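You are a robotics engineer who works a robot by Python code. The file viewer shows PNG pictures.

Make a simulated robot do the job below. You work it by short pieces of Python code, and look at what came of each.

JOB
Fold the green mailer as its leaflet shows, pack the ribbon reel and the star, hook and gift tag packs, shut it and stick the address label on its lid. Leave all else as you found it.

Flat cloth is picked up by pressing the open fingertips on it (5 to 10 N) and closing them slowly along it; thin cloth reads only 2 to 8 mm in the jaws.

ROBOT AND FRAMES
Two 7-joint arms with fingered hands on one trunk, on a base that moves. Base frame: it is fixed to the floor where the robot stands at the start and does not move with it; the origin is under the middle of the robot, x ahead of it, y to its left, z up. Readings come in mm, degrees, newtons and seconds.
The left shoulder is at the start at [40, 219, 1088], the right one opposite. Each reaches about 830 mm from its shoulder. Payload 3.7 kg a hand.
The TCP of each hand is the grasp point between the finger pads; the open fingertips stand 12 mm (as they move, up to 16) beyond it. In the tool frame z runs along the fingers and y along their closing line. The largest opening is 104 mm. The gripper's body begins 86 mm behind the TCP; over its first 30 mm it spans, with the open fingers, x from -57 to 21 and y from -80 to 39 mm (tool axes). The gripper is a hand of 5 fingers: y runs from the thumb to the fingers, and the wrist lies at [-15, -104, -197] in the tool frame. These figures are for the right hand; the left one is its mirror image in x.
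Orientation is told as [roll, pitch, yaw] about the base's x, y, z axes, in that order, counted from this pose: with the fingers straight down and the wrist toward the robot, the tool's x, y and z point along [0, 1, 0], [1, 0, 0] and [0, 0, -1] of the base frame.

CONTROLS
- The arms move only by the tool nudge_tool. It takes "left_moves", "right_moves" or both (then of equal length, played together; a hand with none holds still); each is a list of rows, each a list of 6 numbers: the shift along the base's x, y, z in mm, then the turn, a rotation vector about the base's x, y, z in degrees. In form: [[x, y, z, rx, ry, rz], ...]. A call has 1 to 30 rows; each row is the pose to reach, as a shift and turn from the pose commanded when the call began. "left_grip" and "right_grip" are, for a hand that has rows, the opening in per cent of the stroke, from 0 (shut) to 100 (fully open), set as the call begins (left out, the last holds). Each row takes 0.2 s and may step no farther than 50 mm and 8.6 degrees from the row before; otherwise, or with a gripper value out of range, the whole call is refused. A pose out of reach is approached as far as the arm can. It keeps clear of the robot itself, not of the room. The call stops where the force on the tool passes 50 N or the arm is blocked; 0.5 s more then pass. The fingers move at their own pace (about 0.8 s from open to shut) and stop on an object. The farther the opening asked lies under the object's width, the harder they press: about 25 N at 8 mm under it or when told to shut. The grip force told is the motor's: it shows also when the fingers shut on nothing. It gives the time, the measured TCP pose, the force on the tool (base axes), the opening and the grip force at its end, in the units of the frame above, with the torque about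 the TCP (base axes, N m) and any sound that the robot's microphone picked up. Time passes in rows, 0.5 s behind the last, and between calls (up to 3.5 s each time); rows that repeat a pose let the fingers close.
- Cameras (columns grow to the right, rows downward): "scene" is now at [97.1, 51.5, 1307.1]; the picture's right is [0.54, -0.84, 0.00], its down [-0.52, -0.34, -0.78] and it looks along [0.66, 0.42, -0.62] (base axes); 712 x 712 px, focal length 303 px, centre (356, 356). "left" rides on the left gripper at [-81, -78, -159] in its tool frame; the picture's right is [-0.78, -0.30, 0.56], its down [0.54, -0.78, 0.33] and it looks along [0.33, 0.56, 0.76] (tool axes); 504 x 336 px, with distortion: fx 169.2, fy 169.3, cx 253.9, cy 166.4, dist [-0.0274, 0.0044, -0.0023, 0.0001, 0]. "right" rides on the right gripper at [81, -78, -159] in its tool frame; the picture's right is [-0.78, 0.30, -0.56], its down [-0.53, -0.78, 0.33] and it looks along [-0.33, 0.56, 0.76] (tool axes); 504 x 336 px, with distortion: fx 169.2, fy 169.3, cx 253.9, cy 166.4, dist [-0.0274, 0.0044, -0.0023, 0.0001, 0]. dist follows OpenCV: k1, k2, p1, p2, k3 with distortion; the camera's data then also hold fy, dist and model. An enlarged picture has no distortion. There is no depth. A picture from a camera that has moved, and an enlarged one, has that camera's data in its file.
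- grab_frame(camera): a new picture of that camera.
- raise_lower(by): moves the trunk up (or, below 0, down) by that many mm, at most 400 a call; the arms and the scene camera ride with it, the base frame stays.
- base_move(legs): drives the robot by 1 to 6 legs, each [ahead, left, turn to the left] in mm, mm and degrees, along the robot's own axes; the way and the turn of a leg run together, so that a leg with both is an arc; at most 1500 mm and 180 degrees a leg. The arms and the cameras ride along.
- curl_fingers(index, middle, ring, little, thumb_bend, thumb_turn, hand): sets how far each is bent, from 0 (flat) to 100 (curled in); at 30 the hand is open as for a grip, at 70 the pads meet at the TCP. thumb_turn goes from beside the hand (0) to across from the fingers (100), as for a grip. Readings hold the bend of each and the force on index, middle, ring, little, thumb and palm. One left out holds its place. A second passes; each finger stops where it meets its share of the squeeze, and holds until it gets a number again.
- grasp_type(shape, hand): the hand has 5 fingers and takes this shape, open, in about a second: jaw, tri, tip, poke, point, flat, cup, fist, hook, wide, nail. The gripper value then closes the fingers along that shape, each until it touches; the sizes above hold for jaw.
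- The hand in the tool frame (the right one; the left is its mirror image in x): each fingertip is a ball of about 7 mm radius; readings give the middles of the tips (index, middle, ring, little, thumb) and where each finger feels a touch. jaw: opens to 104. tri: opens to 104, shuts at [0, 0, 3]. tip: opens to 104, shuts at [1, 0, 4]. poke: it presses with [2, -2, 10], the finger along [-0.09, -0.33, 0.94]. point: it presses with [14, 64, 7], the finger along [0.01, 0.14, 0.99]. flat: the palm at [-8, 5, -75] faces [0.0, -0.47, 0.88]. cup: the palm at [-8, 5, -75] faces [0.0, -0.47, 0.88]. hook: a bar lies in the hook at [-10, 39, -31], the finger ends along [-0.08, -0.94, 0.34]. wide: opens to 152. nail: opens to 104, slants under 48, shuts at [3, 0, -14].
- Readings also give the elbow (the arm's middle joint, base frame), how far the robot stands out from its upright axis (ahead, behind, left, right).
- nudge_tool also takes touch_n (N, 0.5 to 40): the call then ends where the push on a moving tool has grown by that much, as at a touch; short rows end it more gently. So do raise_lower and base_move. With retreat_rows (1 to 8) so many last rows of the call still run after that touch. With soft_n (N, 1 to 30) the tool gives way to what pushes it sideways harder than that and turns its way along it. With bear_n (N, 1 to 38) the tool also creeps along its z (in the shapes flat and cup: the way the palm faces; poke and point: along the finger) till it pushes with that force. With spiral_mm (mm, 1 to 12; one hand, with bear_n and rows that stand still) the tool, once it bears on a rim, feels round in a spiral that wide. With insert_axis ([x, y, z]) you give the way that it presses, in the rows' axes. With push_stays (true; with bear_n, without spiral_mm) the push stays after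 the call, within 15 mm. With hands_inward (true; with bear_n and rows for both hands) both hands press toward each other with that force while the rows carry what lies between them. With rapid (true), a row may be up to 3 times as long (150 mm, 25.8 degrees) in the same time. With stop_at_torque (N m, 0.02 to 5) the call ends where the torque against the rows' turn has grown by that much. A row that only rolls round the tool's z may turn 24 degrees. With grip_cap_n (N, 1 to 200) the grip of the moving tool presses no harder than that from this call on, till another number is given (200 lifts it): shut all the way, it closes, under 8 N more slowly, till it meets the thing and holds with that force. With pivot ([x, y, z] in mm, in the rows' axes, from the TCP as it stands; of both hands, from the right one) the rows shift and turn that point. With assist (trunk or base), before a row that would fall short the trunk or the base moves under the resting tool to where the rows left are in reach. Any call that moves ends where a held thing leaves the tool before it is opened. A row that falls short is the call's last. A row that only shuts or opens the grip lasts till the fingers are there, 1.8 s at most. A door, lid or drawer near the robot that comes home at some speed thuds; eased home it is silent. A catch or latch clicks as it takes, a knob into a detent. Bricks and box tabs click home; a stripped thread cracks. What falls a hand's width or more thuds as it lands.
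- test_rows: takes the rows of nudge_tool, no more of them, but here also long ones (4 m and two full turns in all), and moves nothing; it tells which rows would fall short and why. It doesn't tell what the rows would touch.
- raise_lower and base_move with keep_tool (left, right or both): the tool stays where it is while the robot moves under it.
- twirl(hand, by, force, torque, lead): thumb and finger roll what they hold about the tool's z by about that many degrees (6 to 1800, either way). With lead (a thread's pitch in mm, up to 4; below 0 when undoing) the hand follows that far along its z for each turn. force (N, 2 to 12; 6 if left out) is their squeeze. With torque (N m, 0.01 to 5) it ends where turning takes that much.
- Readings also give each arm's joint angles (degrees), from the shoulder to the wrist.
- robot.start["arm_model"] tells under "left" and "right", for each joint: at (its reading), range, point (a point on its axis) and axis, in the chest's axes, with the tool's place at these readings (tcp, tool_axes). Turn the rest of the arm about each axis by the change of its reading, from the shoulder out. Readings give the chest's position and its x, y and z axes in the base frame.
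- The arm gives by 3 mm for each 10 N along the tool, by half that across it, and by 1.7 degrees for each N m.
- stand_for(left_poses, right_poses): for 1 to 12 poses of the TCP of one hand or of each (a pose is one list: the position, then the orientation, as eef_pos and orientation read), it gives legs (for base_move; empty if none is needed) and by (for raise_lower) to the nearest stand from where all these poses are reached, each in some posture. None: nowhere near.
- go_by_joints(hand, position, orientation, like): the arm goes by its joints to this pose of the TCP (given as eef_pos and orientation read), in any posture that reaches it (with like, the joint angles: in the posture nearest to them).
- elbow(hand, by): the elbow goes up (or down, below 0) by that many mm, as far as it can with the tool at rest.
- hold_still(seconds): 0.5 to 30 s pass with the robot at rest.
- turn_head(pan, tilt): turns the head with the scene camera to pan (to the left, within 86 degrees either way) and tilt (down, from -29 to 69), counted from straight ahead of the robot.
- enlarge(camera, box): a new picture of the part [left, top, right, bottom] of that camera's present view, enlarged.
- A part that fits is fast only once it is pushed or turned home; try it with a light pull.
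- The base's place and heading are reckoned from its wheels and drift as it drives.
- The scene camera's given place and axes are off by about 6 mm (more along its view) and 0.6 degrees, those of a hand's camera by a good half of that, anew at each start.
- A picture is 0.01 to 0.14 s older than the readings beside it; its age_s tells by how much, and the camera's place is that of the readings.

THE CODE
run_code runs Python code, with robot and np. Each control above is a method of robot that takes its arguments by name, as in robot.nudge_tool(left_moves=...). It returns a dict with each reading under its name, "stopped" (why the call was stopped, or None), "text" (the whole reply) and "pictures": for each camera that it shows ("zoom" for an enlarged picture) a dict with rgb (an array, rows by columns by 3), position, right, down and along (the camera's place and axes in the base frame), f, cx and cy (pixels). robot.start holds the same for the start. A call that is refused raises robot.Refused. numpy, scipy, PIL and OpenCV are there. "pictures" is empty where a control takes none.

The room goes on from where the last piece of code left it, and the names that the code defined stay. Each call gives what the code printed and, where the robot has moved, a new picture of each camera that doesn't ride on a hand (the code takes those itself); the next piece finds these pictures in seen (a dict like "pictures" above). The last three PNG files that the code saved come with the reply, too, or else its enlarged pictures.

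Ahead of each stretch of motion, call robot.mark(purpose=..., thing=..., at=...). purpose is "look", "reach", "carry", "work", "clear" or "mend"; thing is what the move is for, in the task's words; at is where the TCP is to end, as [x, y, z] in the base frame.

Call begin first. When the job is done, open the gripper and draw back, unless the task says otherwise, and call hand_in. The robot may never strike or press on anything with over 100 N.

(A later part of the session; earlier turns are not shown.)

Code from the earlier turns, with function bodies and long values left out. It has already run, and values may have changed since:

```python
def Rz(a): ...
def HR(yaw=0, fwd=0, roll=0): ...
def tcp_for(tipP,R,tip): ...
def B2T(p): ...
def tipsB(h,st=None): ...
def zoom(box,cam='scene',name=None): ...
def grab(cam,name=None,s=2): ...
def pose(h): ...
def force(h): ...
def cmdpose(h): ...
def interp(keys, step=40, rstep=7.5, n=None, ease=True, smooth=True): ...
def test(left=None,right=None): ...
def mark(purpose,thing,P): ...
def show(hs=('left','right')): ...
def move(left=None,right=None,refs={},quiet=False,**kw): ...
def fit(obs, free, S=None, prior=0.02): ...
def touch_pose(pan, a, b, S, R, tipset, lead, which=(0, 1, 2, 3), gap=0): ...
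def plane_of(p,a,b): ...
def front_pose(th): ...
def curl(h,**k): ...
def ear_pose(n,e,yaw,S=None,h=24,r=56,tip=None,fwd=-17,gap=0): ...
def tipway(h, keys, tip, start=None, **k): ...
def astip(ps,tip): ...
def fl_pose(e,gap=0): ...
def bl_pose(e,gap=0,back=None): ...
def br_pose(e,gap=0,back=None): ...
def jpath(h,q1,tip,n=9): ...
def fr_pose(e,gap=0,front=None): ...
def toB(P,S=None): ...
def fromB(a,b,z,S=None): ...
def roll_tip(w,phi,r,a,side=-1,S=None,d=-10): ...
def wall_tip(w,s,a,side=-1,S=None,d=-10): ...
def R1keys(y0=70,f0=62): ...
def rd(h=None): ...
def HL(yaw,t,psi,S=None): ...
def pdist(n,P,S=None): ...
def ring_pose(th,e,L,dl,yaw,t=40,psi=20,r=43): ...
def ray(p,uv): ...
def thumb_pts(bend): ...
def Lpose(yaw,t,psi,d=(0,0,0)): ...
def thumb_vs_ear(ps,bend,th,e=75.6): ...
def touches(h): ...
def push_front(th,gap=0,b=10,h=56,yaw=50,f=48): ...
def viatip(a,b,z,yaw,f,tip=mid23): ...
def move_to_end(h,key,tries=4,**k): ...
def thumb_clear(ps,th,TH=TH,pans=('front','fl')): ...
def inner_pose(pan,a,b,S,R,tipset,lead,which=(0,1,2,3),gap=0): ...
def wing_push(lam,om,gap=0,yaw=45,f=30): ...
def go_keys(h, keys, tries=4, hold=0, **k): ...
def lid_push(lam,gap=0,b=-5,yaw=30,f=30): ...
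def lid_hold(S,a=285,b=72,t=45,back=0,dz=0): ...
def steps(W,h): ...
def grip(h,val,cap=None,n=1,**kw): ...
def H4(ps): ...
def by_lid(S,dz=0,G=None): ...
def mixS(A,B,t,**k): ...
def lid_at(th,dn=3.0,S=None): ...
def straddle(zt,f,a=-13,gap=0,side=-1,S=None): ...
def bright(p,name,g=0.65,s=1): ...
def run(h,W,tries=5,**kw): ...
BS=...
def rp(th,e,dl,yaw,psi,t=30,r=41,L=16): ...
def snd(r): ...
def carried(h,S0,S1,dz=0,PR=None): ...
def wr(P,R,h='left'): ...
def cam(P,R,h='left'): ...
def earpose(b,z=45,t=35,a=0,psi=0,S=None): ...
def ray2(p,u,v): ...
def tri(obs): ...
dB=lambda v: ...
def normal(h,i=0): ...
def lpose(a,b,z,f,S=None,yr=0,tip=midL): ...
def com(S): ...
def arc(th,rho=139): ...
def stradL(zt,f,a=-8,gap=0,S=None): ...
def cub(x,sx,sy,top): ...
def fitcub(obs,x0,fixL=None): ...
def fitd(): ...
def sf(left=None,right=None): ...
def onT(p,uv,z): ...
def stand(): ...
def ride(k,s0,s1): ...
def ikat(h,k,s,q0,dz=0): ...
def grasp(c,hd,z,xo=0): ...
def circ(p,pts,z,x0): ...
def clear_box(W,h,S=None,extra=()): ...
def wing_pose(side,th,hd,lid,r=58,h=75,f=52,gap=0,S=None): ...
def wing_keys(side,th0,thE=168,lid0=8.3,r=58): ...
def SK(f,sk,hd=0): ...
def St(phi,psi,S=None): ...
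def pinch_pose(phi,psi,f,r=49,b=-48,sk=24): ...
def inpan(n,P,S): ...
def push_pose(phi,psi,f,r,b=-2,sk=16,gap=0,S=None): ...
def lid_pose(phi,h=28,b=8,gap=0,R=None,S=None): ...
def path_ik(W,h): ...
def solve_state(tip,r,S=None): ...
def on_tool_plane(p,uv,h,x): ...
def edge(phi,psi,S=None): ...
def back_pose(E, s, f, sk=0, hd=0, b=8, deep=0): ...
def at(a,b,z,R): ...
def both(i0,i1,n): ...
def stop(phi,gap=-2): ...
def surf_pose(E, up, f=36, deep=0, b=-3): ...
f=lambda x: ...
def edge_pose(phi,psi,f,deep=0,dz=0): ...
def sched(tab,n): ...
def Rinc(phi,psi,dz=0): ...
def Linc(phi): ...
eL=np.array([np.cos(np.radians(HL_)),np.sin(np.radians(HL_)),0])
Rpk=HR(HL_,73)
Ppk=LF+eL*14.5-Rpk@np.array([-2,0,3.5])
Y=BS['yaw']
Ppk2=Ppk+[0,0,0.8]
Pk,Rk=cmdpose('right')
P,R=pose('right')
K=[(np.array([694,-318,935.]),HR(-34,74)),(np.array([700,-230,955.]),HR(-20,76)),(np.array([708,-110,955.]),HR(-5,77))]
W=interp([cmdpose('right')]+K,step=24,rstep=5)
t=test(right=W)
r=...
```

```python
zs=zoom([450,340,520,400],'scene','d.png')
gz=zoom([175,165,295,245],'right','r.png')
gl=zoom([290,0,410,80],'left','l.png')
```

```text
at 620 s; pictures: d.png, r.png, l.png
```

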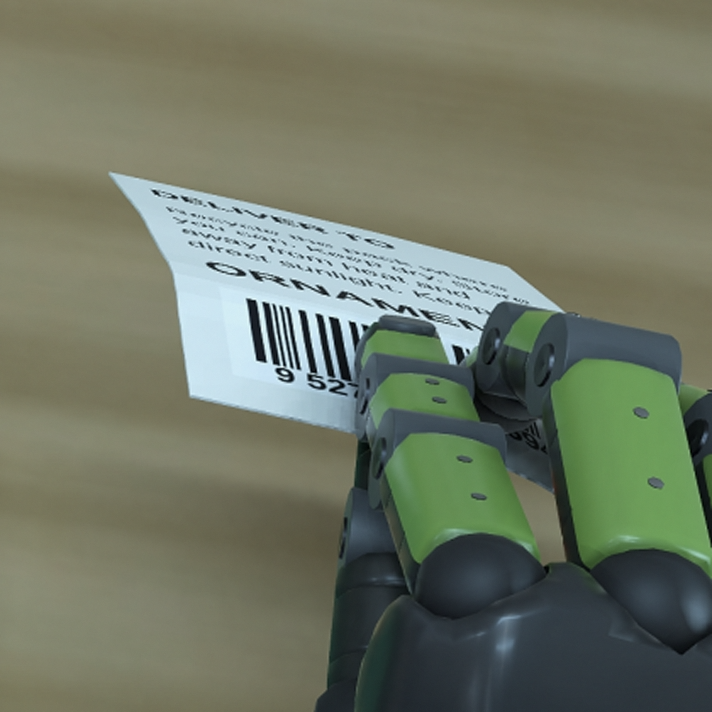

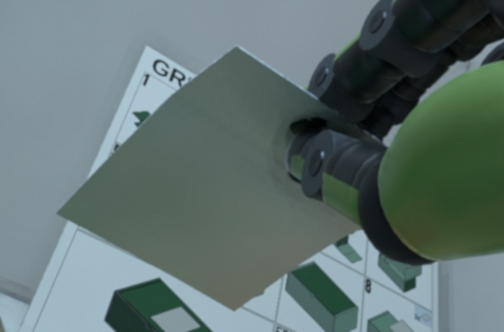

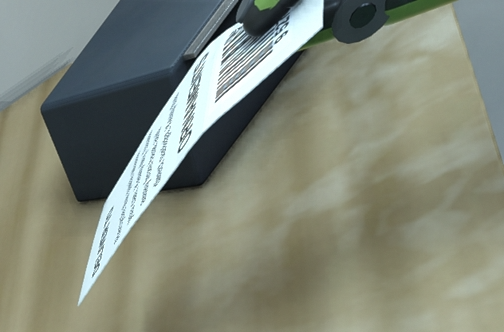

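```python
P,R=pose('right')
ob={'TL':[(zs,108,172),(gz,57,212),(gl,78,306)],'TR':[(zs,508,267),(gz,235,310),(gl,106,201)],'BL':[(zs,190,397),(gz,238,46)],'kinkL':[(zs,174,274),(gz,178,91),(gl,203,134)]}
LT={}
for k,o in ob.items():
    X,e=tri(o);X=B2T(X);LT[k]=R.T@(X-P);print(k,np.round(X,1),np.round(LT[k],1),np.round(e,1))
    X,e=tri(o[:2]);X=B2T(X);print('   two views',np.round(X,1),np.round(R.T@(X-P),1),np.round(e,1))
print(np.linalg.norm(LT['TL']-LT['TR']),np.linalg.norm(LT['TL']-LT['kinkL']),np.linalg.norm(LT['BL']-LT['kinkL']))
w=R@(LT['TL']-LT['TR']);print('far edge dir',np.round(w,1),np.degrees(np.arctan2(-w[0],w[1])),np.degrees(np.arcsin(w[2]/np.linalg.norm(w))))
d=R@(LT['TL']-LT['BL']);print('left edge',np.round(d,1),np.degrees(np.arctan2(d[1],d[0])),np.degrees(np.arcsin(d[2]/np.linalg.norm(d))))
d=R@(LT['kinkL']-LT['BL']);print('first part',np.round(d,1),np.degrees(np.arctan2(d[1],d[0])),np.degrees(np.arcsin(d[2]/np.linalg.norm(d))))
```

```text
TL [797.9 -78.7 903.6] [ 38.8 -30.2  95.6] [0.3 0.4 0.7]
   two views [797.9 -78.6 903.3] [ 38.9 -30.6  95.7] [0.1 0.1]
TR [ 789.7 -154.3  900.3] [-37.2 -33.7  94.8] [0.3 1.1 1.3]
   two views [ 790.3 -154.3  899.3] [-37.1 -34.5  95.6] [0.3 0.3]
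BL [700.5 -71.6 959. ] [ 37.3   2.1 -11.9] [0. 0.]
   two views [700.5 -71.6 959. ] [ 37.3   2.1 -11.9] [0. 0.]
kinkL [736.2 -74.8 947.8] [37.3 -0.8 25.5] [0.5 0.6 0.5]
   two views [735.4 -74.6 948.1] [37.3 -0.7 24.6] [0.2 0.2]
76.04923456596329 75.98628533535275 37.575640760854476
far edge dir [ 8.3 75.5  3.4] -6.244569844553711 2.5248427119617616
left edge [ 97.4  -7.2 -55.3] -4.2066139811179175 -29.51972972429528
first part [ 35.7  -3.2 -11.2] -5.168255672898201 -17.27029688967215
at 620 s; pictures: none, as the robot has not moved
```

```python
FE=(LT['TL']+LT['TR'])/2
Rla=HR(Y-0.2,77,-1.5)
print(np.round(Rz(-Y)@Rla@(LT['TL']-LT['TR']),1),np.round(Rz(-Y)@Rla@(LT['TL']-LT['BL']),1),np.round(Rz(-Y)@Rla@FE,1))
Pla=fromB(57.3,-20,76.8+9)-Rla@FE
print(np.round(toB(Pla),1))
K=[(Pla+dB([-6,-80,14]),HR(Y-5,77,-1)),(Pla,Rla)]
W=interp([cmdpose('right')]+K,step=22,rstep=5)
t=test(right=W)
mark('carry','address label',Pla+[0,0,-40])
if 'every row' in t['text']:
    r=run('right',W+[W[-1]]*2);touches('right')
zs=zoom([300,315,420,415],'scene','d.png')
gl=zoom([250,90,440,280],'left','l.png')
gz=zoom([150,150,300,260],'right','r.png')
```

```text
[ 1.8 76.   1.3] [ 97.5  -0.3 -55.7] [ 85.6  -0.9 -52.5]
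[-28.3 -19.1 138.3]
TEST: every row is in reach
right fingertips at the last pose, as now bent (base frame): [[539.0, 530.0, 945.0], [549.0, 518.0, 944.0], [558.0, 503.0, 943.0], [561.0, 485.0, 948.0], [539.0, 524.0, 935.0]]
right P [742.9 111.8 941.2] ori [ -6.  -76.7  15.8] F [ 0.2 -0.4  0.1] Tq [0.01, 0.02, -0.04] w 0.2 ff [6.5, 3.9, 0.0, 0.0, 10.2, 0.0] q [12, 16, -61, 106, -94, -62, 93] elb [ 437. -219.  867.]
['right_touch: [[6.1, -1.2, 3.7], [-9.3, -2.3, 2.9], -, -, [0.2, -1.4, 2.8]]'] [6.5, 3.9, 0.0, 0.0, 10.2, 0.0] [69.0, 71.0, 72.0, 72.0, 70.0, 100.0] [0.7, -7.2, 2.4]
at 624 s; pictures: scene, d.png, l.png, r.png
```

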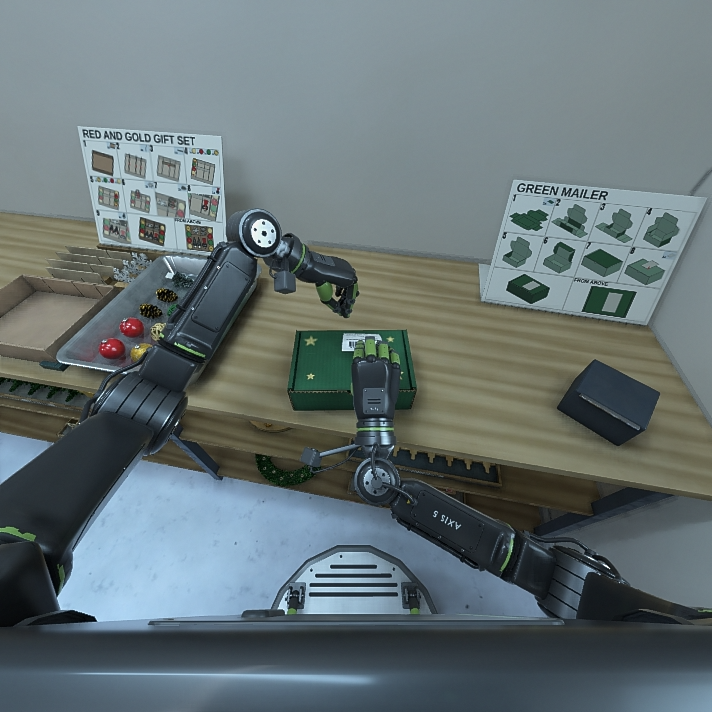

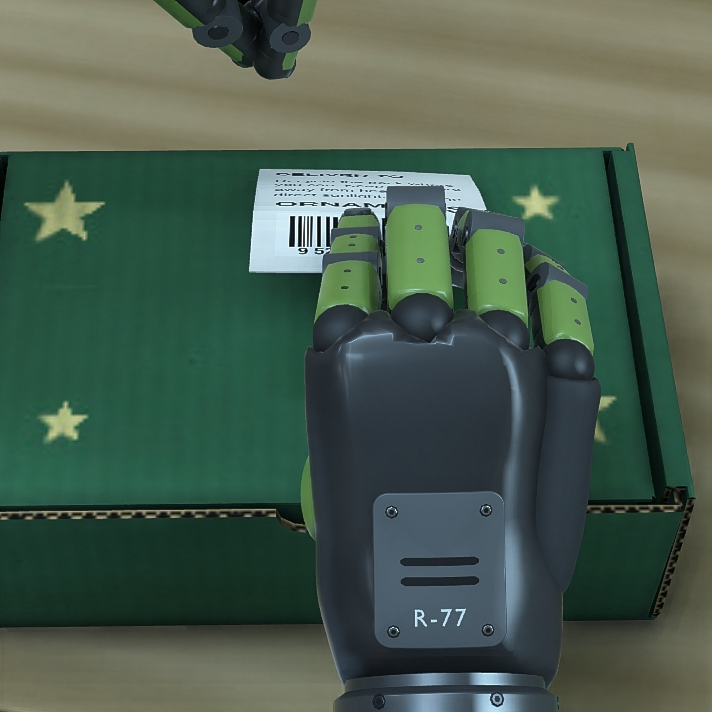

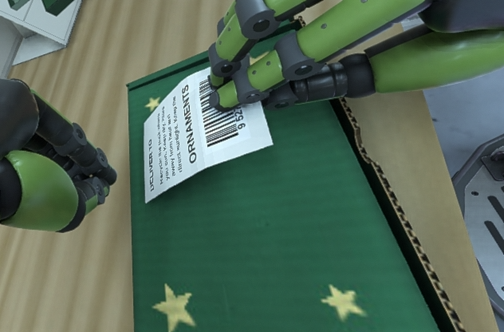

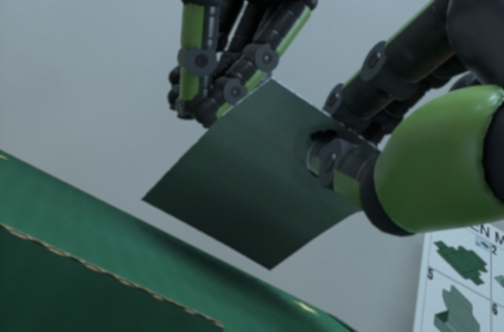

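```python
ob={'TL':[(zs,260,169),(gz,142,199),(gl,145,203)],'TR':[(zs,470,175),(gz,270,269),(gl,144,122)],'BL':[(zs,249,272),(gz,270,78),(gl,273,145)],'lidBR':[(zs,604,149),(gl,128,93)],'starBL':[(zs,64,213),(gl,174,307)],'starFL':[(zs,63,423),(gl,343,303)],'starBR':[(zs,535,203),(gl,153,104)]}
for k,o in ob.items():
    X,e=tri(o);print(k,np.round(toB(B2T(X)),1),np.round(e,1))
print(np.round(toB(onT(zs,(604,149),803.3+76.8)),1),np.round(toB(onT(zs,(8,154),803.3+76.8)),1),np.round(toB(onT(zs,(655,499),803.3+74)),1))
```

```text
TL [58.5 17.  85.2] [0.3 0.2 0.1]
TR [ 56.3 -59.   83.7] [0.1 1.  1. ]
BL [-38.6  18.3 141.3] [0.3 0.4 0.5]
lidBR [  78.3 -111.2   73.8] [0.3 0.3]
starBL [44.3 87.2 78.3] [0.4 0.4]
starFL [-45.5  81.2  74.1] [0.2 0.2]
starBR [ 48.8 -82.5  76.7] [0. 0.]
[  75.7 -110.7   76.8] [ 75.3 110.9  76.8] [ -77.5 -109.9   74. ]
at 624 s; pictures: none, as the robot has not moved
```

```python
H1=np.array([0.3,-0.8,25.5])
P,R=cmdpose('right');h0=toB(P+R@H1);print(np.round(h0,1),np.degrees(np.arctan2(h0[2]-84.5,57.4-h0[0])),np.hypot(h0[2]-84.5,57.4-h0[0]))
D=np.hypot(h0[2]-84.5,57.4-h0[0]);b0=np.degrees(np.arctan2(h0[2]-84.5,57.4-h0[0]))
def lay(beta,f,zf=76.8,D=75.8):
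    Rr=HR(Y+1.0,f,-1.8);h=fromB(56.5-D*np.cos(np.radians(beta)),-20.9,zf+D*np.sin(np.radians(beta)))
    return h-Rr@H1,Rr
K=[lay(b0,77,78.5,D),lay(b0-3,76.5,D=(D+75.8)/2),lay(24,74),lay(15,71),lay(6.5,68)]
for Pq,Rq in K: print(np.round(toB(Pq),1))
WR=interp([(P,R)]+K,step=5,rstep=2)
Rpin=HR(Y-70,6);CL=np.array([3,2.5,3.7])
Ppin=tcp_for(fromB(38,-20,76.3+7),Rpin,CL)
WL=interp([cmdpose('left'),(Ppin+[0,0,42],Rpin),(Ppin+[0,0,11],Rpin)],n=len(WR))
print(len(WR));t=test(left=WL,right=WR)
if 'every row' in t['text']:
    r=move(left=WL+[WL[-1]],right=WR+[WR[-1]],touch_n=5);touches('right')
zs=zoom([300,315,420,415],'scene','d.png')
g2=grab('left','l.png')
gz=zoom([150,150,300,260],'right','r.png')
```

```text
[ -3.3 -19.  131.3] 37.6225233107914 76.63134917595441
[-28.9 -21.4 131.8]
[-30.8 -21.4 126.8]
[-37.  -21.4 115.4]
[-40.6 -21.3 105.5]
[-42.2 -21.3  95.7]
12
TEST: every row is in reach
left fingertips at the last pose, as now bent (base frame): [[584.0, 561.0, 898.0], [590.0, 577.0, 899.0], [597.0, 592.0, 902.0], [604.0, 606.0, 914.0], [582.0, 571.0, 900.0]]
right fingertips at the last pose, as now bent (base frame): [[531.0, 518.0, 902.0], [541.0, 507.0, 902.0], [550.0, 492.0, 901.0], [555.0, 475.0, 907.0], [530.0, 511.0, 892.0]]
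left P [805.6 123.9 901.9] ori [  0.2  -6.1 -59.5] F [-0.1  0.8 -0.1] Tq [0.04, -0.03, 0.01] w 0.3 ff [0.1, 0.0, 0.0, 0.0, 0.0, 0.0] q [49, 12, -38, 84, 59, -77, -26] elb [511. 365. 975.]
right P [728.7 106.2 899.6] ori [ -4.7 -68.1  16. ] F [-0.5 -0.2 -0.6] Tq [0.04, 0.02, 0.02] w 0.2 ff [6.7, 3.8, 0.0, 0.0, 10.3, 0.0] q [8, 18, -60, 108, -88, -60, 90] elb [ 418. -230.  864.]
['right_touch: [[6.5, -0.6, 3.9], [-9.5, -2.7, 3.2], -, -, [0.3, -1.7, 2.8]]'] [6.7, 3.8, 0.0, 0.0, 10.3, 0.0] [69.0, 71.0, 72.0, 72.0, 70.0, 100.0] [0.7, -7.2, 2.4]
at 628 s; pictures: scene, d.png, l.png, r.png
```

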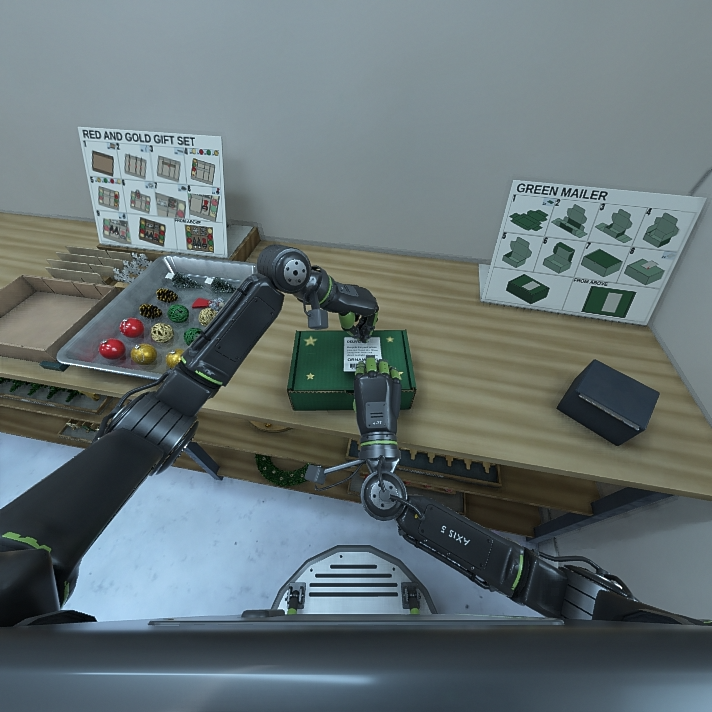

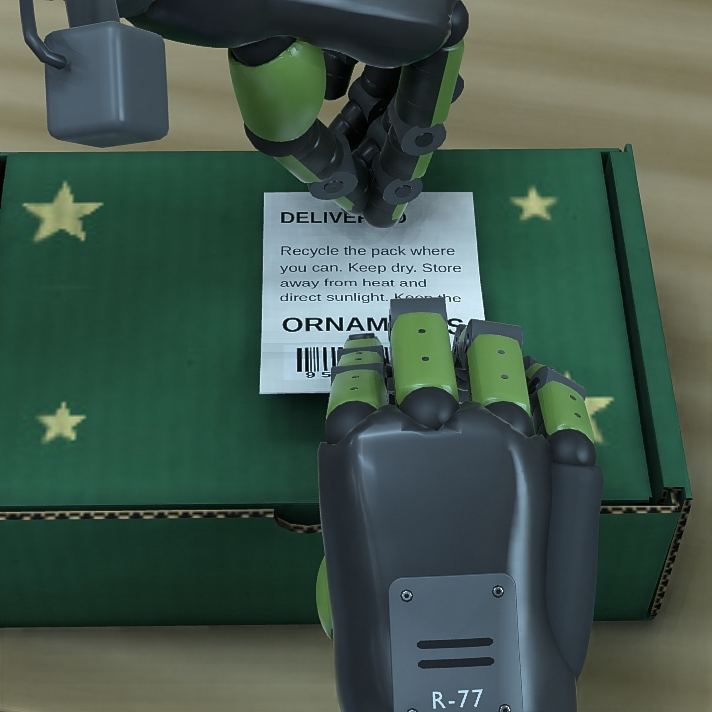

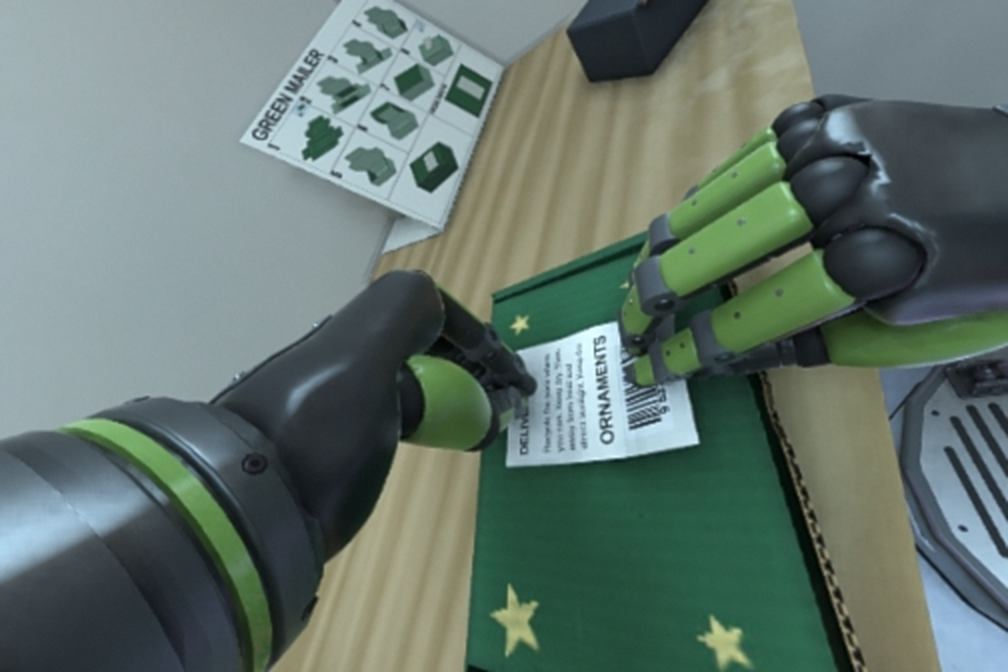

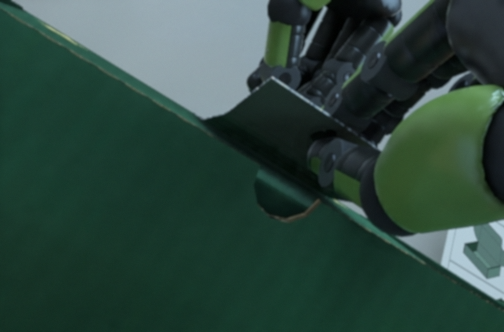

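```python
for k,uv in (('TL',(264,193)),('TR',(472,192)),('lidBR',(603,150)),('lidBL',(7,154))): print(k,np.round(toB(onT(zs,uv,803.3+76.5)),1))
X,e=tri([(zs,259,393),(g2,699/2,445/2),(gz,272,77)]);print('BL',np.round(toB(B2T(X)),1),np.round(e,1))
X,e=tri([(zs,264,193),(g2,506/2,466/2)]);print('TL',np.round(toB(B2T(X)),1),np.round(e,1))
```

```text
TL [55.4 15.6 76.5]
TR [ 55.1 -60.3  76.5]
lidBR [  76.  -110.7   76.5]
lidBL [ 76.1 111.2  76.5]
BL [-54.5  15.7 101.3] [0.6 1.2 0.9]
TL [46.7 15.5 85.6] [0.1 0.1]
at 628 s; pictures: none, as the robot has not moved
```

```python
Ppin=tcp_for(fromB(37,-22,76.3+7),Rpin,CL)
mark('work','address label',Ppin)
r=move(left=[(Ppin+[0,0,z_],Rpin) for z_ in (6,2,-1,-4,-7)],touch_n=4)
r=move(left=[cmdpose('left')]*3,bear_n=10,push_stays=True)
print(np.round(toB(pose('left')[0]),1),[np.round(toB(B2T(t)),1) for t in tipsB('left')])
if force('left')[2]>6:
    P,R=cmdpose('right')
    mark('clear','address label',P+dB([-45,0,10]))
    W=[(P+[0,0,2.5],R),(P+dB([-1,0,5]),R),(P+dB([-4,0,6]),R),(P+dB([-12,0,6]),R),(P+dB([-23,0,6]),R),(P+dB([-34,0,8]),R)]
    r=run('right',W,right_grip=12);touches('right');show(['left'])
zs=zoom([300,315,420,415],'scene','d.png')
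g2=grab('left','l.png')
gz=zoom([150,150,300,260],'right','r.png')
```

```text
NOTE: ["stopped in row 5 (left hand): the force on the tool changed by as much as was asked; the commanded pose now lies on the row's line, as far along as the tool got"]
left P [801.5 122.3 890.3] ori [  0.2  -6.1 -59.5] F [-0.3  1.1  1. ] Tq [0.01, -0.06, 0.01] w 0.3 ff [0.0, 0.0, 0.1, 0.1, 0.0, 0.0] q [48, 12, -39, 84, 59, -76, -27] elb [510. 363. 967.]
left P [803.2 121.8 890.1] ori [  0.3  -6.4 -59.5] F [-1.1  0.3  7.9] Tq [-0.01, -0.02, -0.01] w 0.3 ff [0.0, 0.0, 0.1, 0.0, 0.1, 0.0] q [48, 12, -39, 84, 59, -76, -27] elb [511. 368. 969.]
[ 33.1 -20.   86.8] [array([ 29.2, -25.8,  83.4]), array([ 43.7, -18.6,  83.5]), array([ 59.5, -14.4,  87.5]), array([73.9, -9.4, 99.3]), array([ 34.9, -18.4,  85. ])]
right P [697.7  99.9 907.3] ori [ -4.7 -68.2  16. ] F [ 4.7  0.7 -1.1] Tq [0.0, -0.05, 0.04] w 16.6 ff [0.1, 0.1, 0.0, 0.0, 0.6, 0.1] q [4, 19, -62, 113, -90, -61, 87] elb [ 399. -242.  865.]
['right_touch: [-, -, -, -, [-1.5, -11.1, 1.9]]'] [0.1, 0.1, 0.0, 0.0, 0.6, 0.1] [65.0, 65.0, 66.0, 65.0, 62.0, 100.0] [0.1, -18.1, 3.0]
left P [801.4 121.1 890.3] ori [  0.2  -6.5 -59.6] F [-1.7 -0.5 11.3] Tq [-0.11, 0.13, -0.02] w 0.3 ff [0.0, 0.1, 0.0, 0.0, 0.1, 0.1] q [48, 12, -39, 84, 59, -76, -27] elb [508. 364. 971.]
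at 632 s; pictures: scene, d.png, l.png, r.png
```

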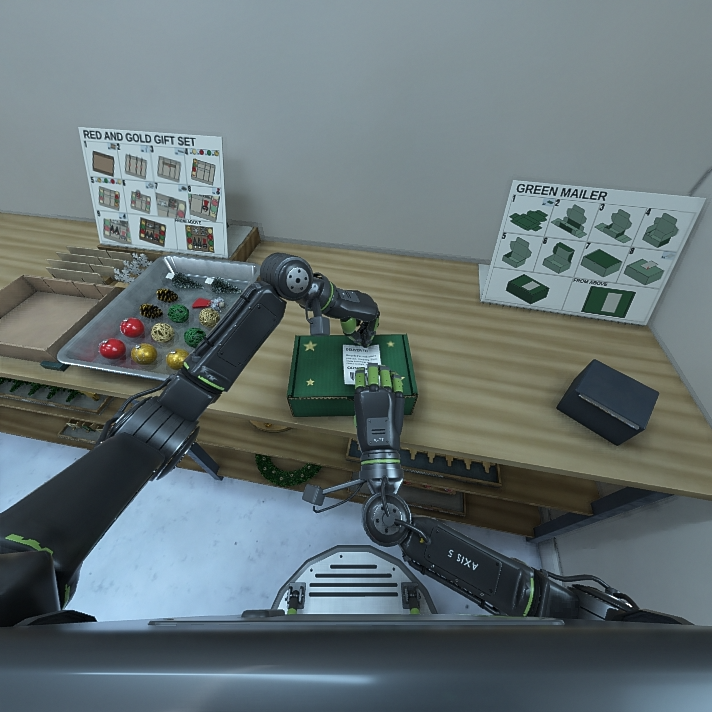

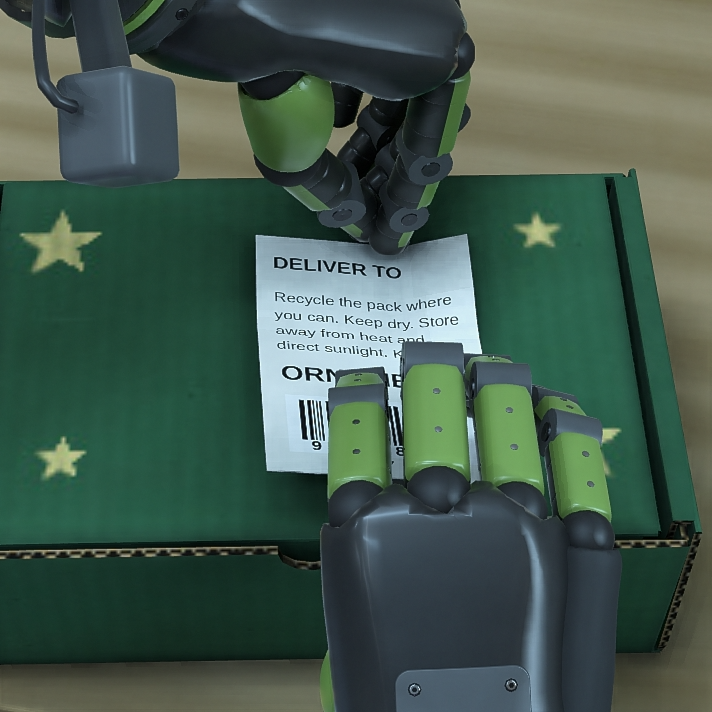

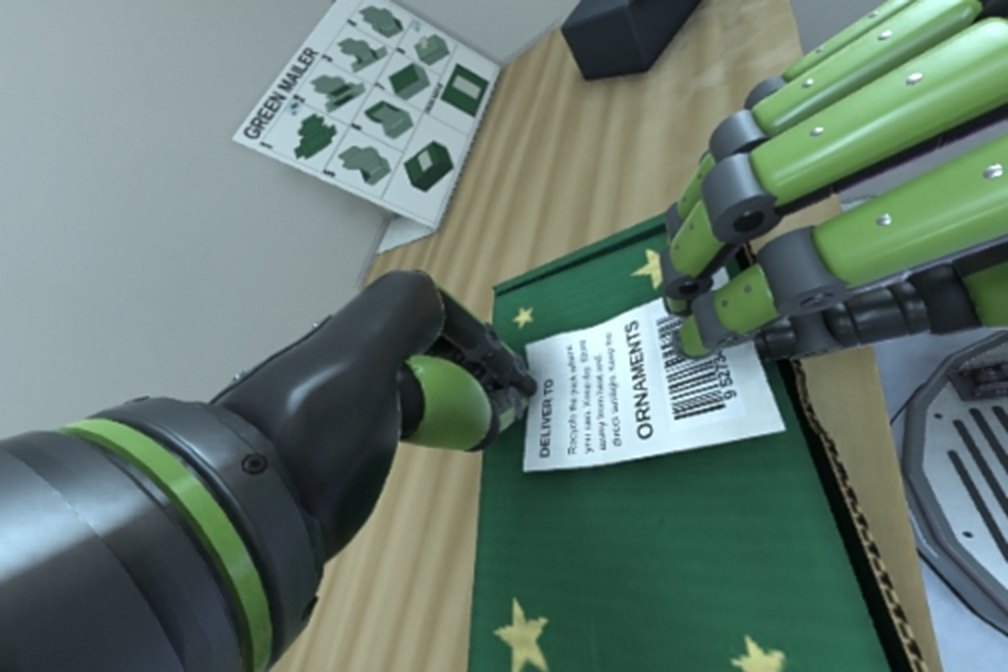

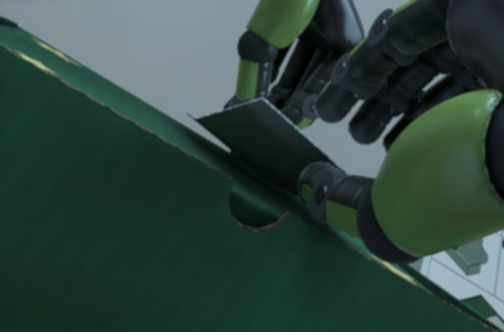

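```python
gl=zoom([235,110,425,260],'left','l.png')
gz=zoom([190,175,290,240],'right','r.png')
zs=zoom([320,330,400,400],'scene','d.png')
z=zoom([270,310,440,430],'scene','z0.png')
```

```text
at 632 s; pictures: r.png, d.png, z0.png
```

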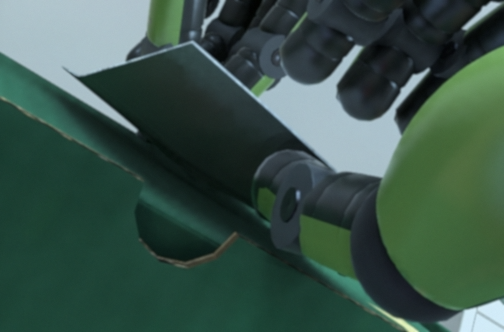

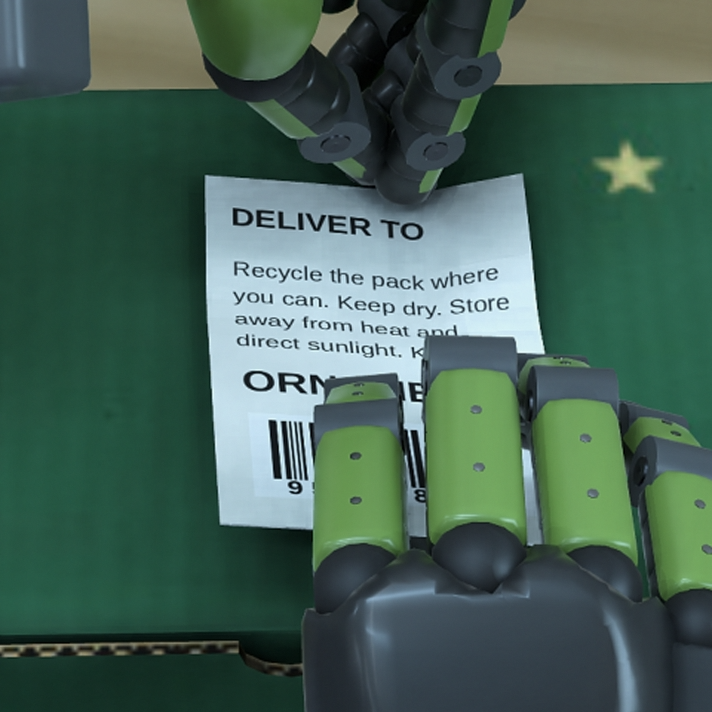

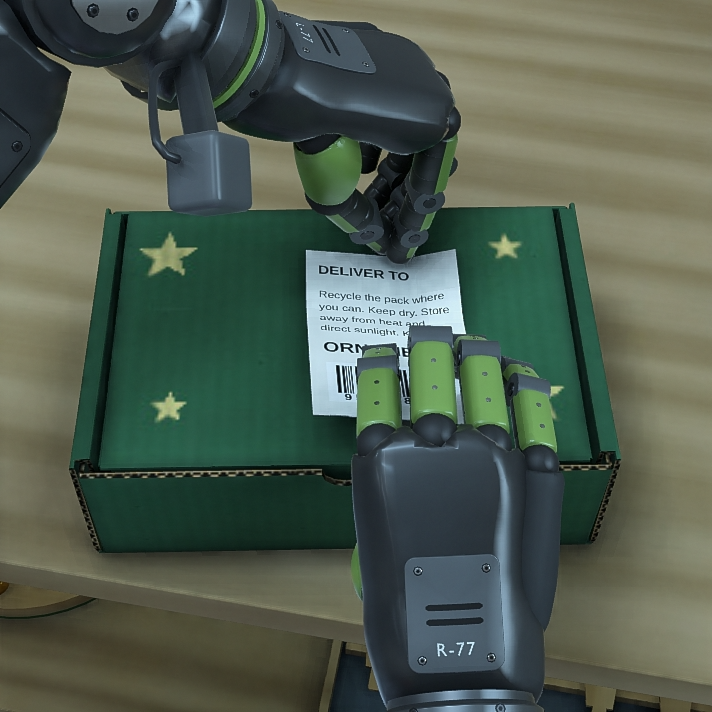

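```python
obs=[(z,'lid',305,109.5,(98,467),-3),(z,'lid',305,-109.5,(592,460),-3),(z,'lid',154,109.5,(128,212),-3),(z,'lid',154,-109.5,(554,206),-3),(z,'front',-154,117.5,(75,476),-1.5),(z,'front',-154,-117.5,(615,466),-1.5),
     (z,'base',-77.5,120.5,(97,552),-3),(z,'base',-77.5,-120.5,(593,543),-3),(g2,'lid',154,-109.5,(494/2,296/2),-3)]
S1=fit(obs,['u','v','yaw','back','lid','front'],dict(BS));print(S1['back']+S1['lid']-90)
gl=zoom([235,110,425,260],'left','l.png')
ob={'TL':[(zs,205,175),(g2,524/2,471/2),(gz,62,67)],'TR':[(zs,523,173),(g2,526/2,346/2)],'BL':[(zs,220,525),(g2,785/2,430/2),(gz,192,41)],'starBR':[(zs,628,170),(g2,524/2,317/2)]}
for k,o in ob.items():
    X,e=tri(o);print(k,np.round(toB(B2T(X),S1),1),np.round(e,1))
print([np.round(toB(B2T(t),S1),1) for t in tipsB('left')]);print([np.round(toB(B2T(t),S1),1) for t in tipsB('right')])
P,R=pose('right');print(np.round(toB(P+R@[-1.5,-11.1,1.9],S1),1))
```

```text
{'u': 753.2, 'v': 133.1, 'yaw': 10.8, 'back': 91.4, 'lid': 90.3, 'front': 86.8} res [ 2.6 -0.3 -2.5 -1.2  2.4  1.3 -3.3  2.3  4.9 -0.  -4.7  1.4  3.6  0.4 -3.1  0.8  1.2  0.8]
91.69338584572068
TL [42.8 17.5 82.8] [0.6 0.9 0.3]
TR [ 44.2 -57.2  80.8] [0.1 0.1]
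BL [-68.2  13.4 101.8] [1.4 1.5 0.5]
starBR [ 49.4 -83.1  75.9] [0.3 0.3]
[array([ 40.4, -25.3,  83.3]), array([ 55.7, -19.4,  83.7]), array([ 71.6, -15.3,  87.6]), array([ 86. , -10.4,  99.5]), array([ 46.9, -19.1,  85.2])]
[array([-51.5, -15.3, 115.2]), array([-53.3, -34. , 115.1]), array([-55.8, -48.6, 117.7]), array([-65.4, -64.7, 124.1]), array([-64.6, -22.7,  86.1])]
[-63. -24.  93.]
at 632 s; pictures: l.png
```

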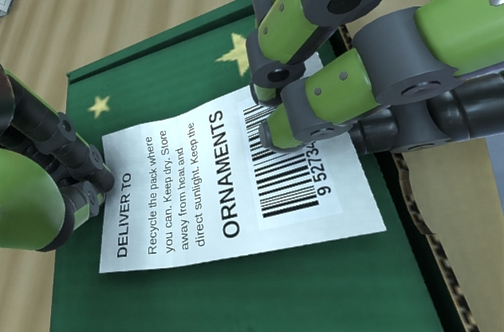

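```python
BS.update(u=753.2,v=133.1,yaw=10.8,back=91.2,lid=90.4);Y=BS['yaw']
P,R=cmdpose('right');print(np.round(toB(P),1),np.round(toB(pose('right')[0]),1))
mark('mend','address label',P+dB([10,0,0]))
W=[(P+dB([x,0,0]),R) for x in (3,6,9,9)]
r=run('right',W);touches('right')
g2=grab('left','l.png');gz=zoom([190,175,290,240],'right','r.png')
zs=zoom([320,330,400,400],'scene','d.png')
```

```text
[-62.1 -22.1 104.4] [-60.8 -22.2 104. ]
right P [703.5 101.9 908.2] ori [ -4.8 -68.2  16.1] F [-0.3  0.3  1. ] Tq [-0.0, 0.01, 0.03] w 14.1 ff [0.0, 0.0, 0.0, 0.0, 0.4, 0.0] q [5, 18, -62, 112, -89, -61, 87] elb [ 404. -236.  863.]
['right_touch: [-, -, -, -, [0.2, -8.6, 7.0]]'] [0.0, 0.0, 0.0, 0.0, 0.4, 0.0] [65.0, 65.0, 66.0, 65.0, 64.0, 100.0] [-0.2, -14.9, 3.0]
at 634 s; pictures: scene, l.png, r.png, d.png
```

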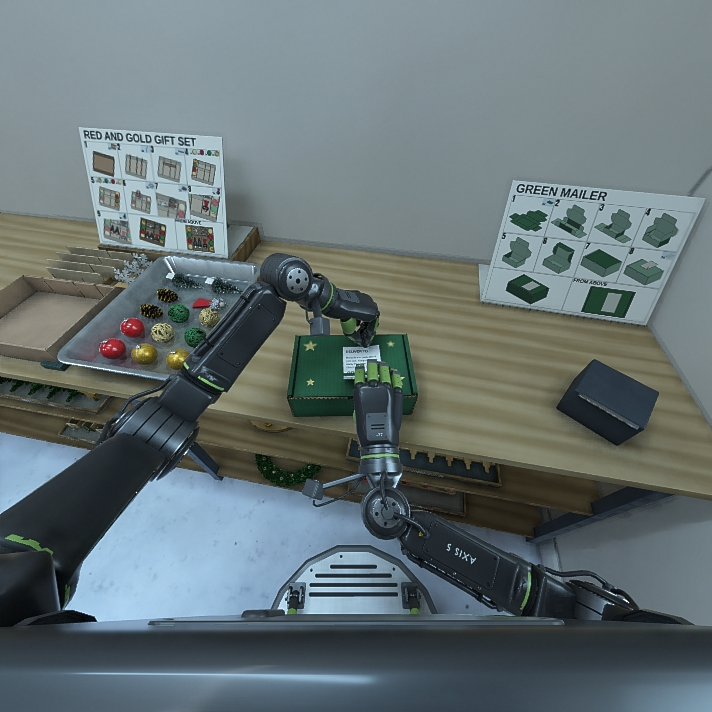

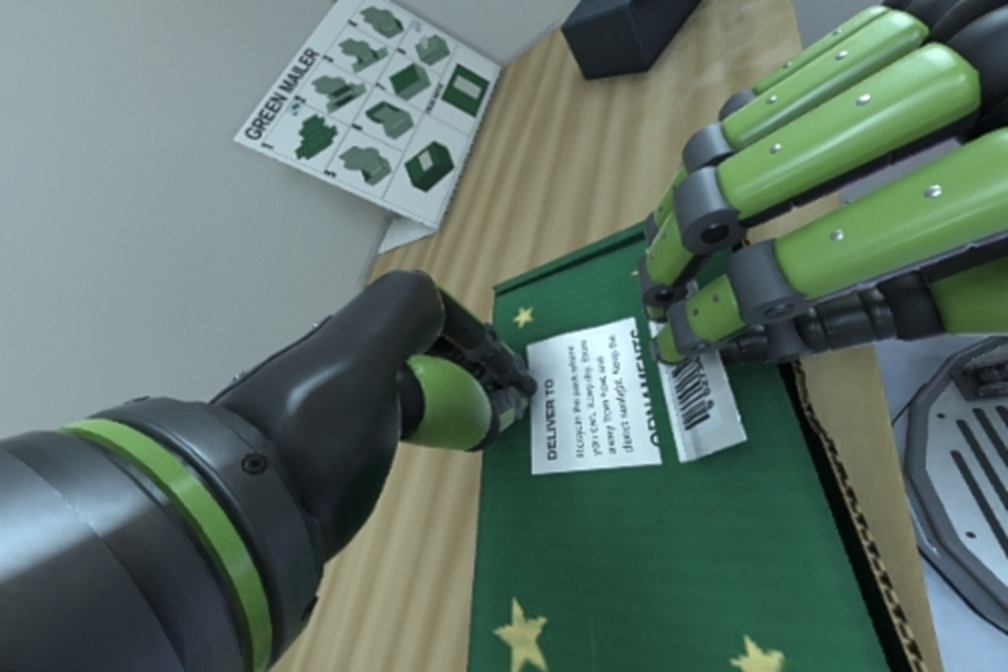

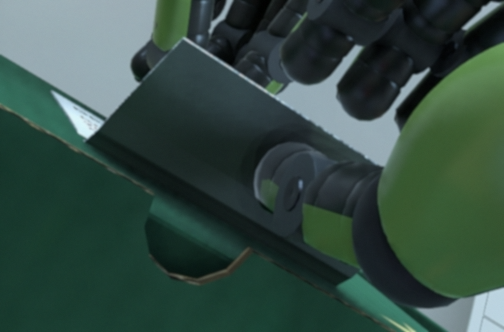

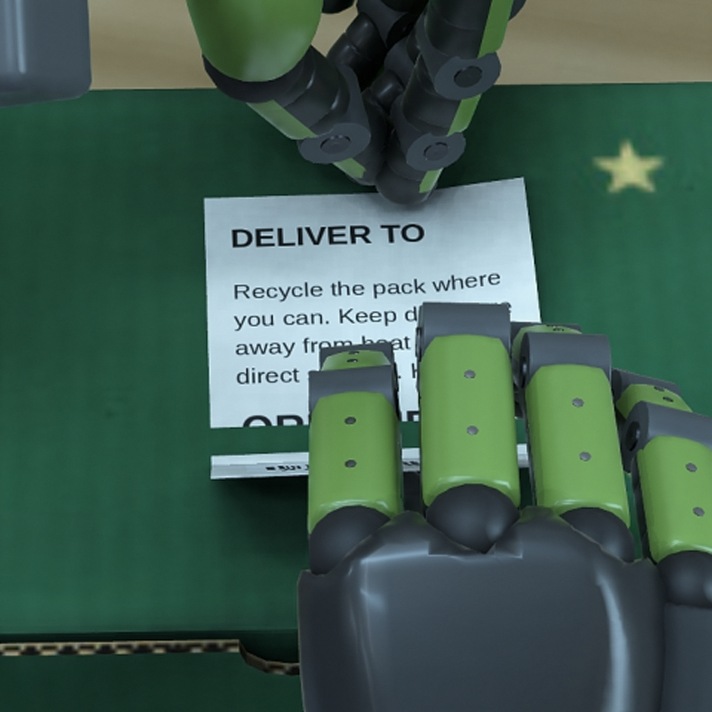

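```python
Pl,Rl=pose('left');refL=(Pl+Rl[:,2]*0.63*10.5,Rl)
r=move(left=[(Pl+[0,0,2],Rl),(Pl+[0,0,9],Rl),(Pl+[0,0,15],Rl)],refs={'left':refL})
g2=grab('left','l0.png')
P,R=cmdpose('right')
r=move(right=[(P+[0,0,-1],R),(P+[0,0,-2],R),(P+[0,0,-3],R),(P+[0,0,-3],R),(P+[0,0,-3],R)],right_grip=0,grip_cap_n=8);touches('right')
g2=grab('left','l.png');gz=zoom([190,175,290,240],'right','r.png')
zs=zoom([320,330,400,400],'scene','d.png')
```

```text
left P [803.4 122.8 905.4] ori [  0.1  -6.1 -59.5] F [-0.3 -0.   0.8] Tq [-0.02, 0.0, 0.01] w 0.3 ff [0.0, 0.0, 0.0, 0.1, 0.1, 0.0] q [49, 12, -38, 85, 59, -78, -26] elb [513. 366. 976.]
right P [703.8 103.  904.9] ori [ -4.8 -68.1  15.9] F [ 1.  -0.3 -0.1] Tq [0.01, 0.01, -0.04] w 0.0 ff [4.5, 1.7, 0.1, 0.0, 5.7, 0.0] q [5, 18, -62, 112, -90, -61, 88] elb [ 401. -236.  860.]
['right_touch: [[7.1, 0.3, 3.7], [-11.4, 1.0, 3.1], -, -, [0.1, 0.6, 2.5]]'] [4.5, 1.7, 0.1, 0.0, 5.7, 0.0] [70.0, 70.0, 71.0, 71.0, 70.0, 100.0] [0.3, -5.0, 2.7]
at 638 s; pictures: scene, l.png, r.png, d.png
```

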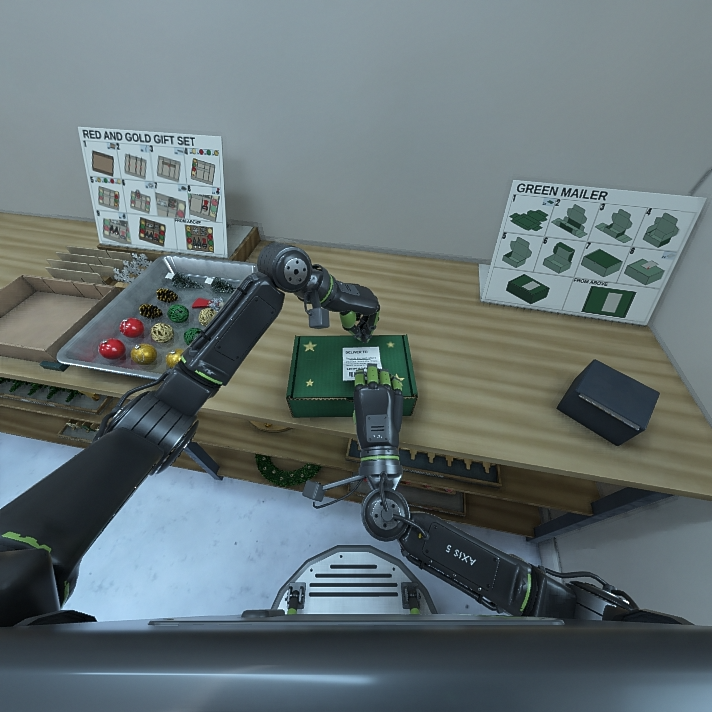

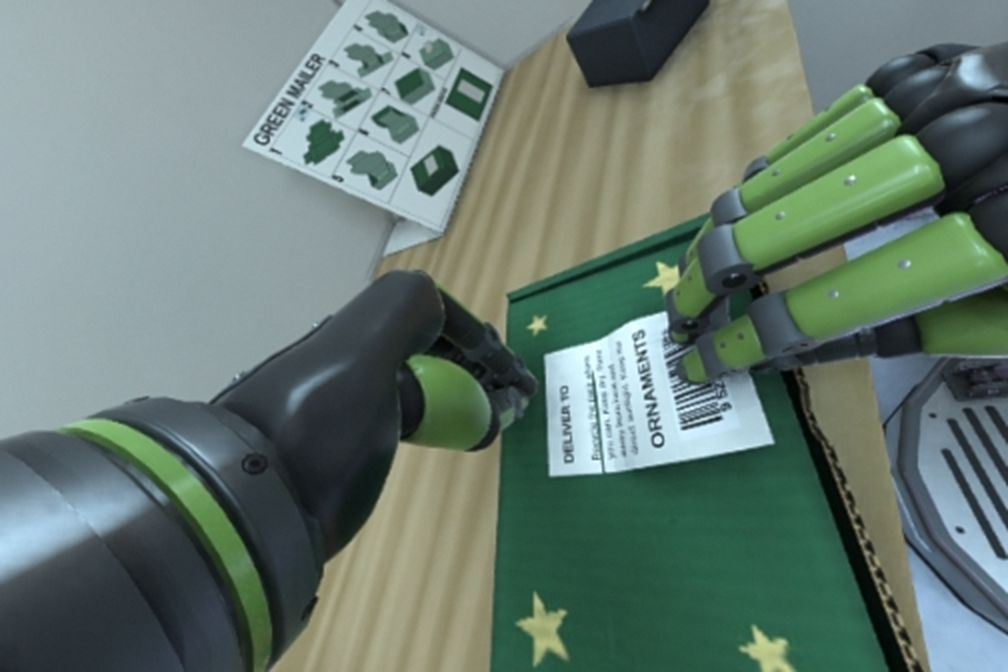

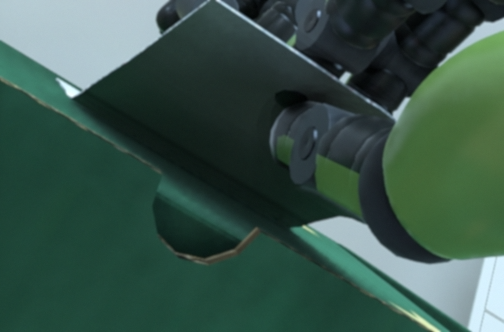

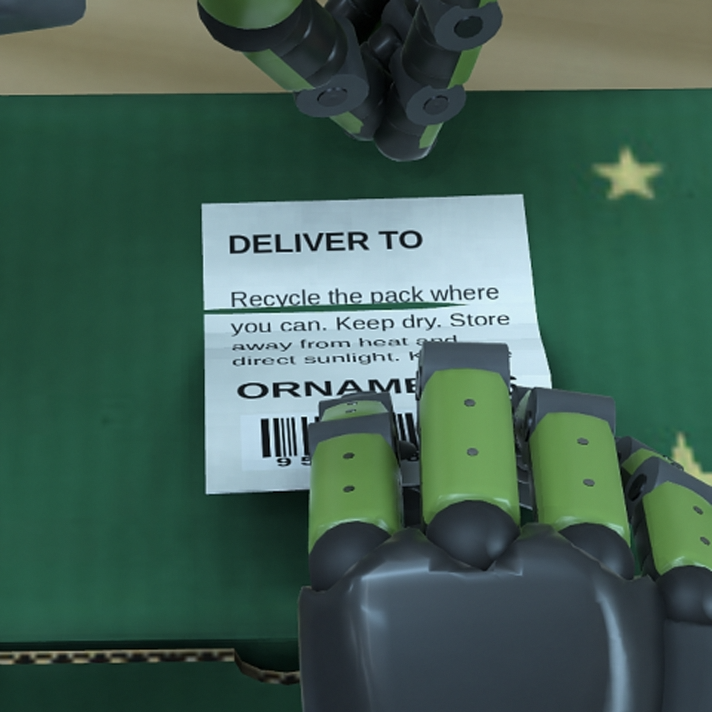

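```python
gl=zoom([255,140,405,260],'left','l.png');gz=zoom([180,160,300,240],'right','r.png')
for k,uv in (('TL',(202,204)),('TR',(523,194)),('lineL',(204,312)),('star',(628,175))): print(k,np.round(toB(onT(zs,uv,803.3+76.3)),1))
X,e=tri([(zs,205,494),(g2,774/2,443/2)]);print('BL',np.round(toB(B2T(X)),1),np.round(e,1))
P,R=pose('right');print(np.round(toB(P),1),np.round(R.T@(B2T(X)-P),1))
```

```text
TL [40.  18.8 76.3]
TR [ 41.8 -57.3  76.3]
lineL [ 7.2 18.2 76.3]
star [ 47.4 -82.9  76.3]
BL [-67.2  16.5 110.8] [0.4 0.4]
[-54.1 -20.3 101.6] [ 36.6   4.9 -15.6]
at 638 s; pictures: l.png, r.png
```

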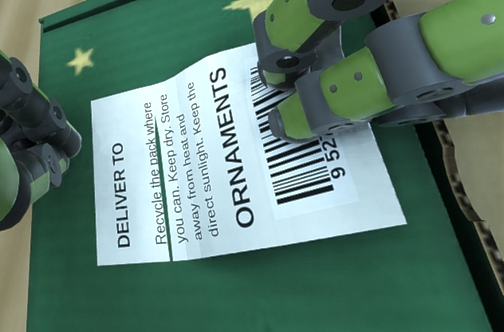

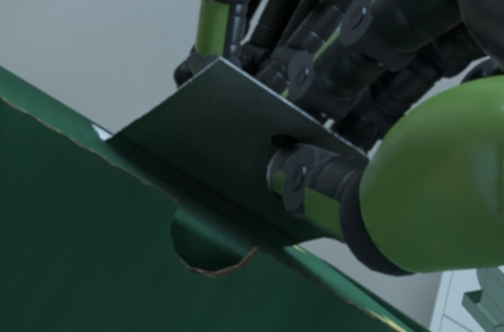

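```python
z=zoom([290,320,420,420],'scene','z0.png')
for k,uv,zz_ in (('back',(200,93),76.8),('far',(202,204),76.3),('front',(200,637),74.3),('wall',(200,655),76)): print(k,np.round(toB(onT(zs,uv,803.3+zz_)),1))
b=bright(zs) if False else None
im=zs['rgb'][600:700,100:300].astype(float);col=im.mean(1)[:,1];print(np.round(col[20:70]).astype(int))
```

```text
back [75.5 19.4 76.8]
far [40.  18.8 76.3]
front [-78.2  18.8  74.3]
wall [-83.6  18.8  76. ]
[75 75 74 74 73 73 73 73 72 71 71 70 69 67 66 66 66 66 63 52 40 33 30 28 26 26 24 23 26 51 79 76 62 48 38 33 35 37 40 41 43 43 40 37 37 38 38 39 39
 39]
at 638 s; pictures: z0.png
```

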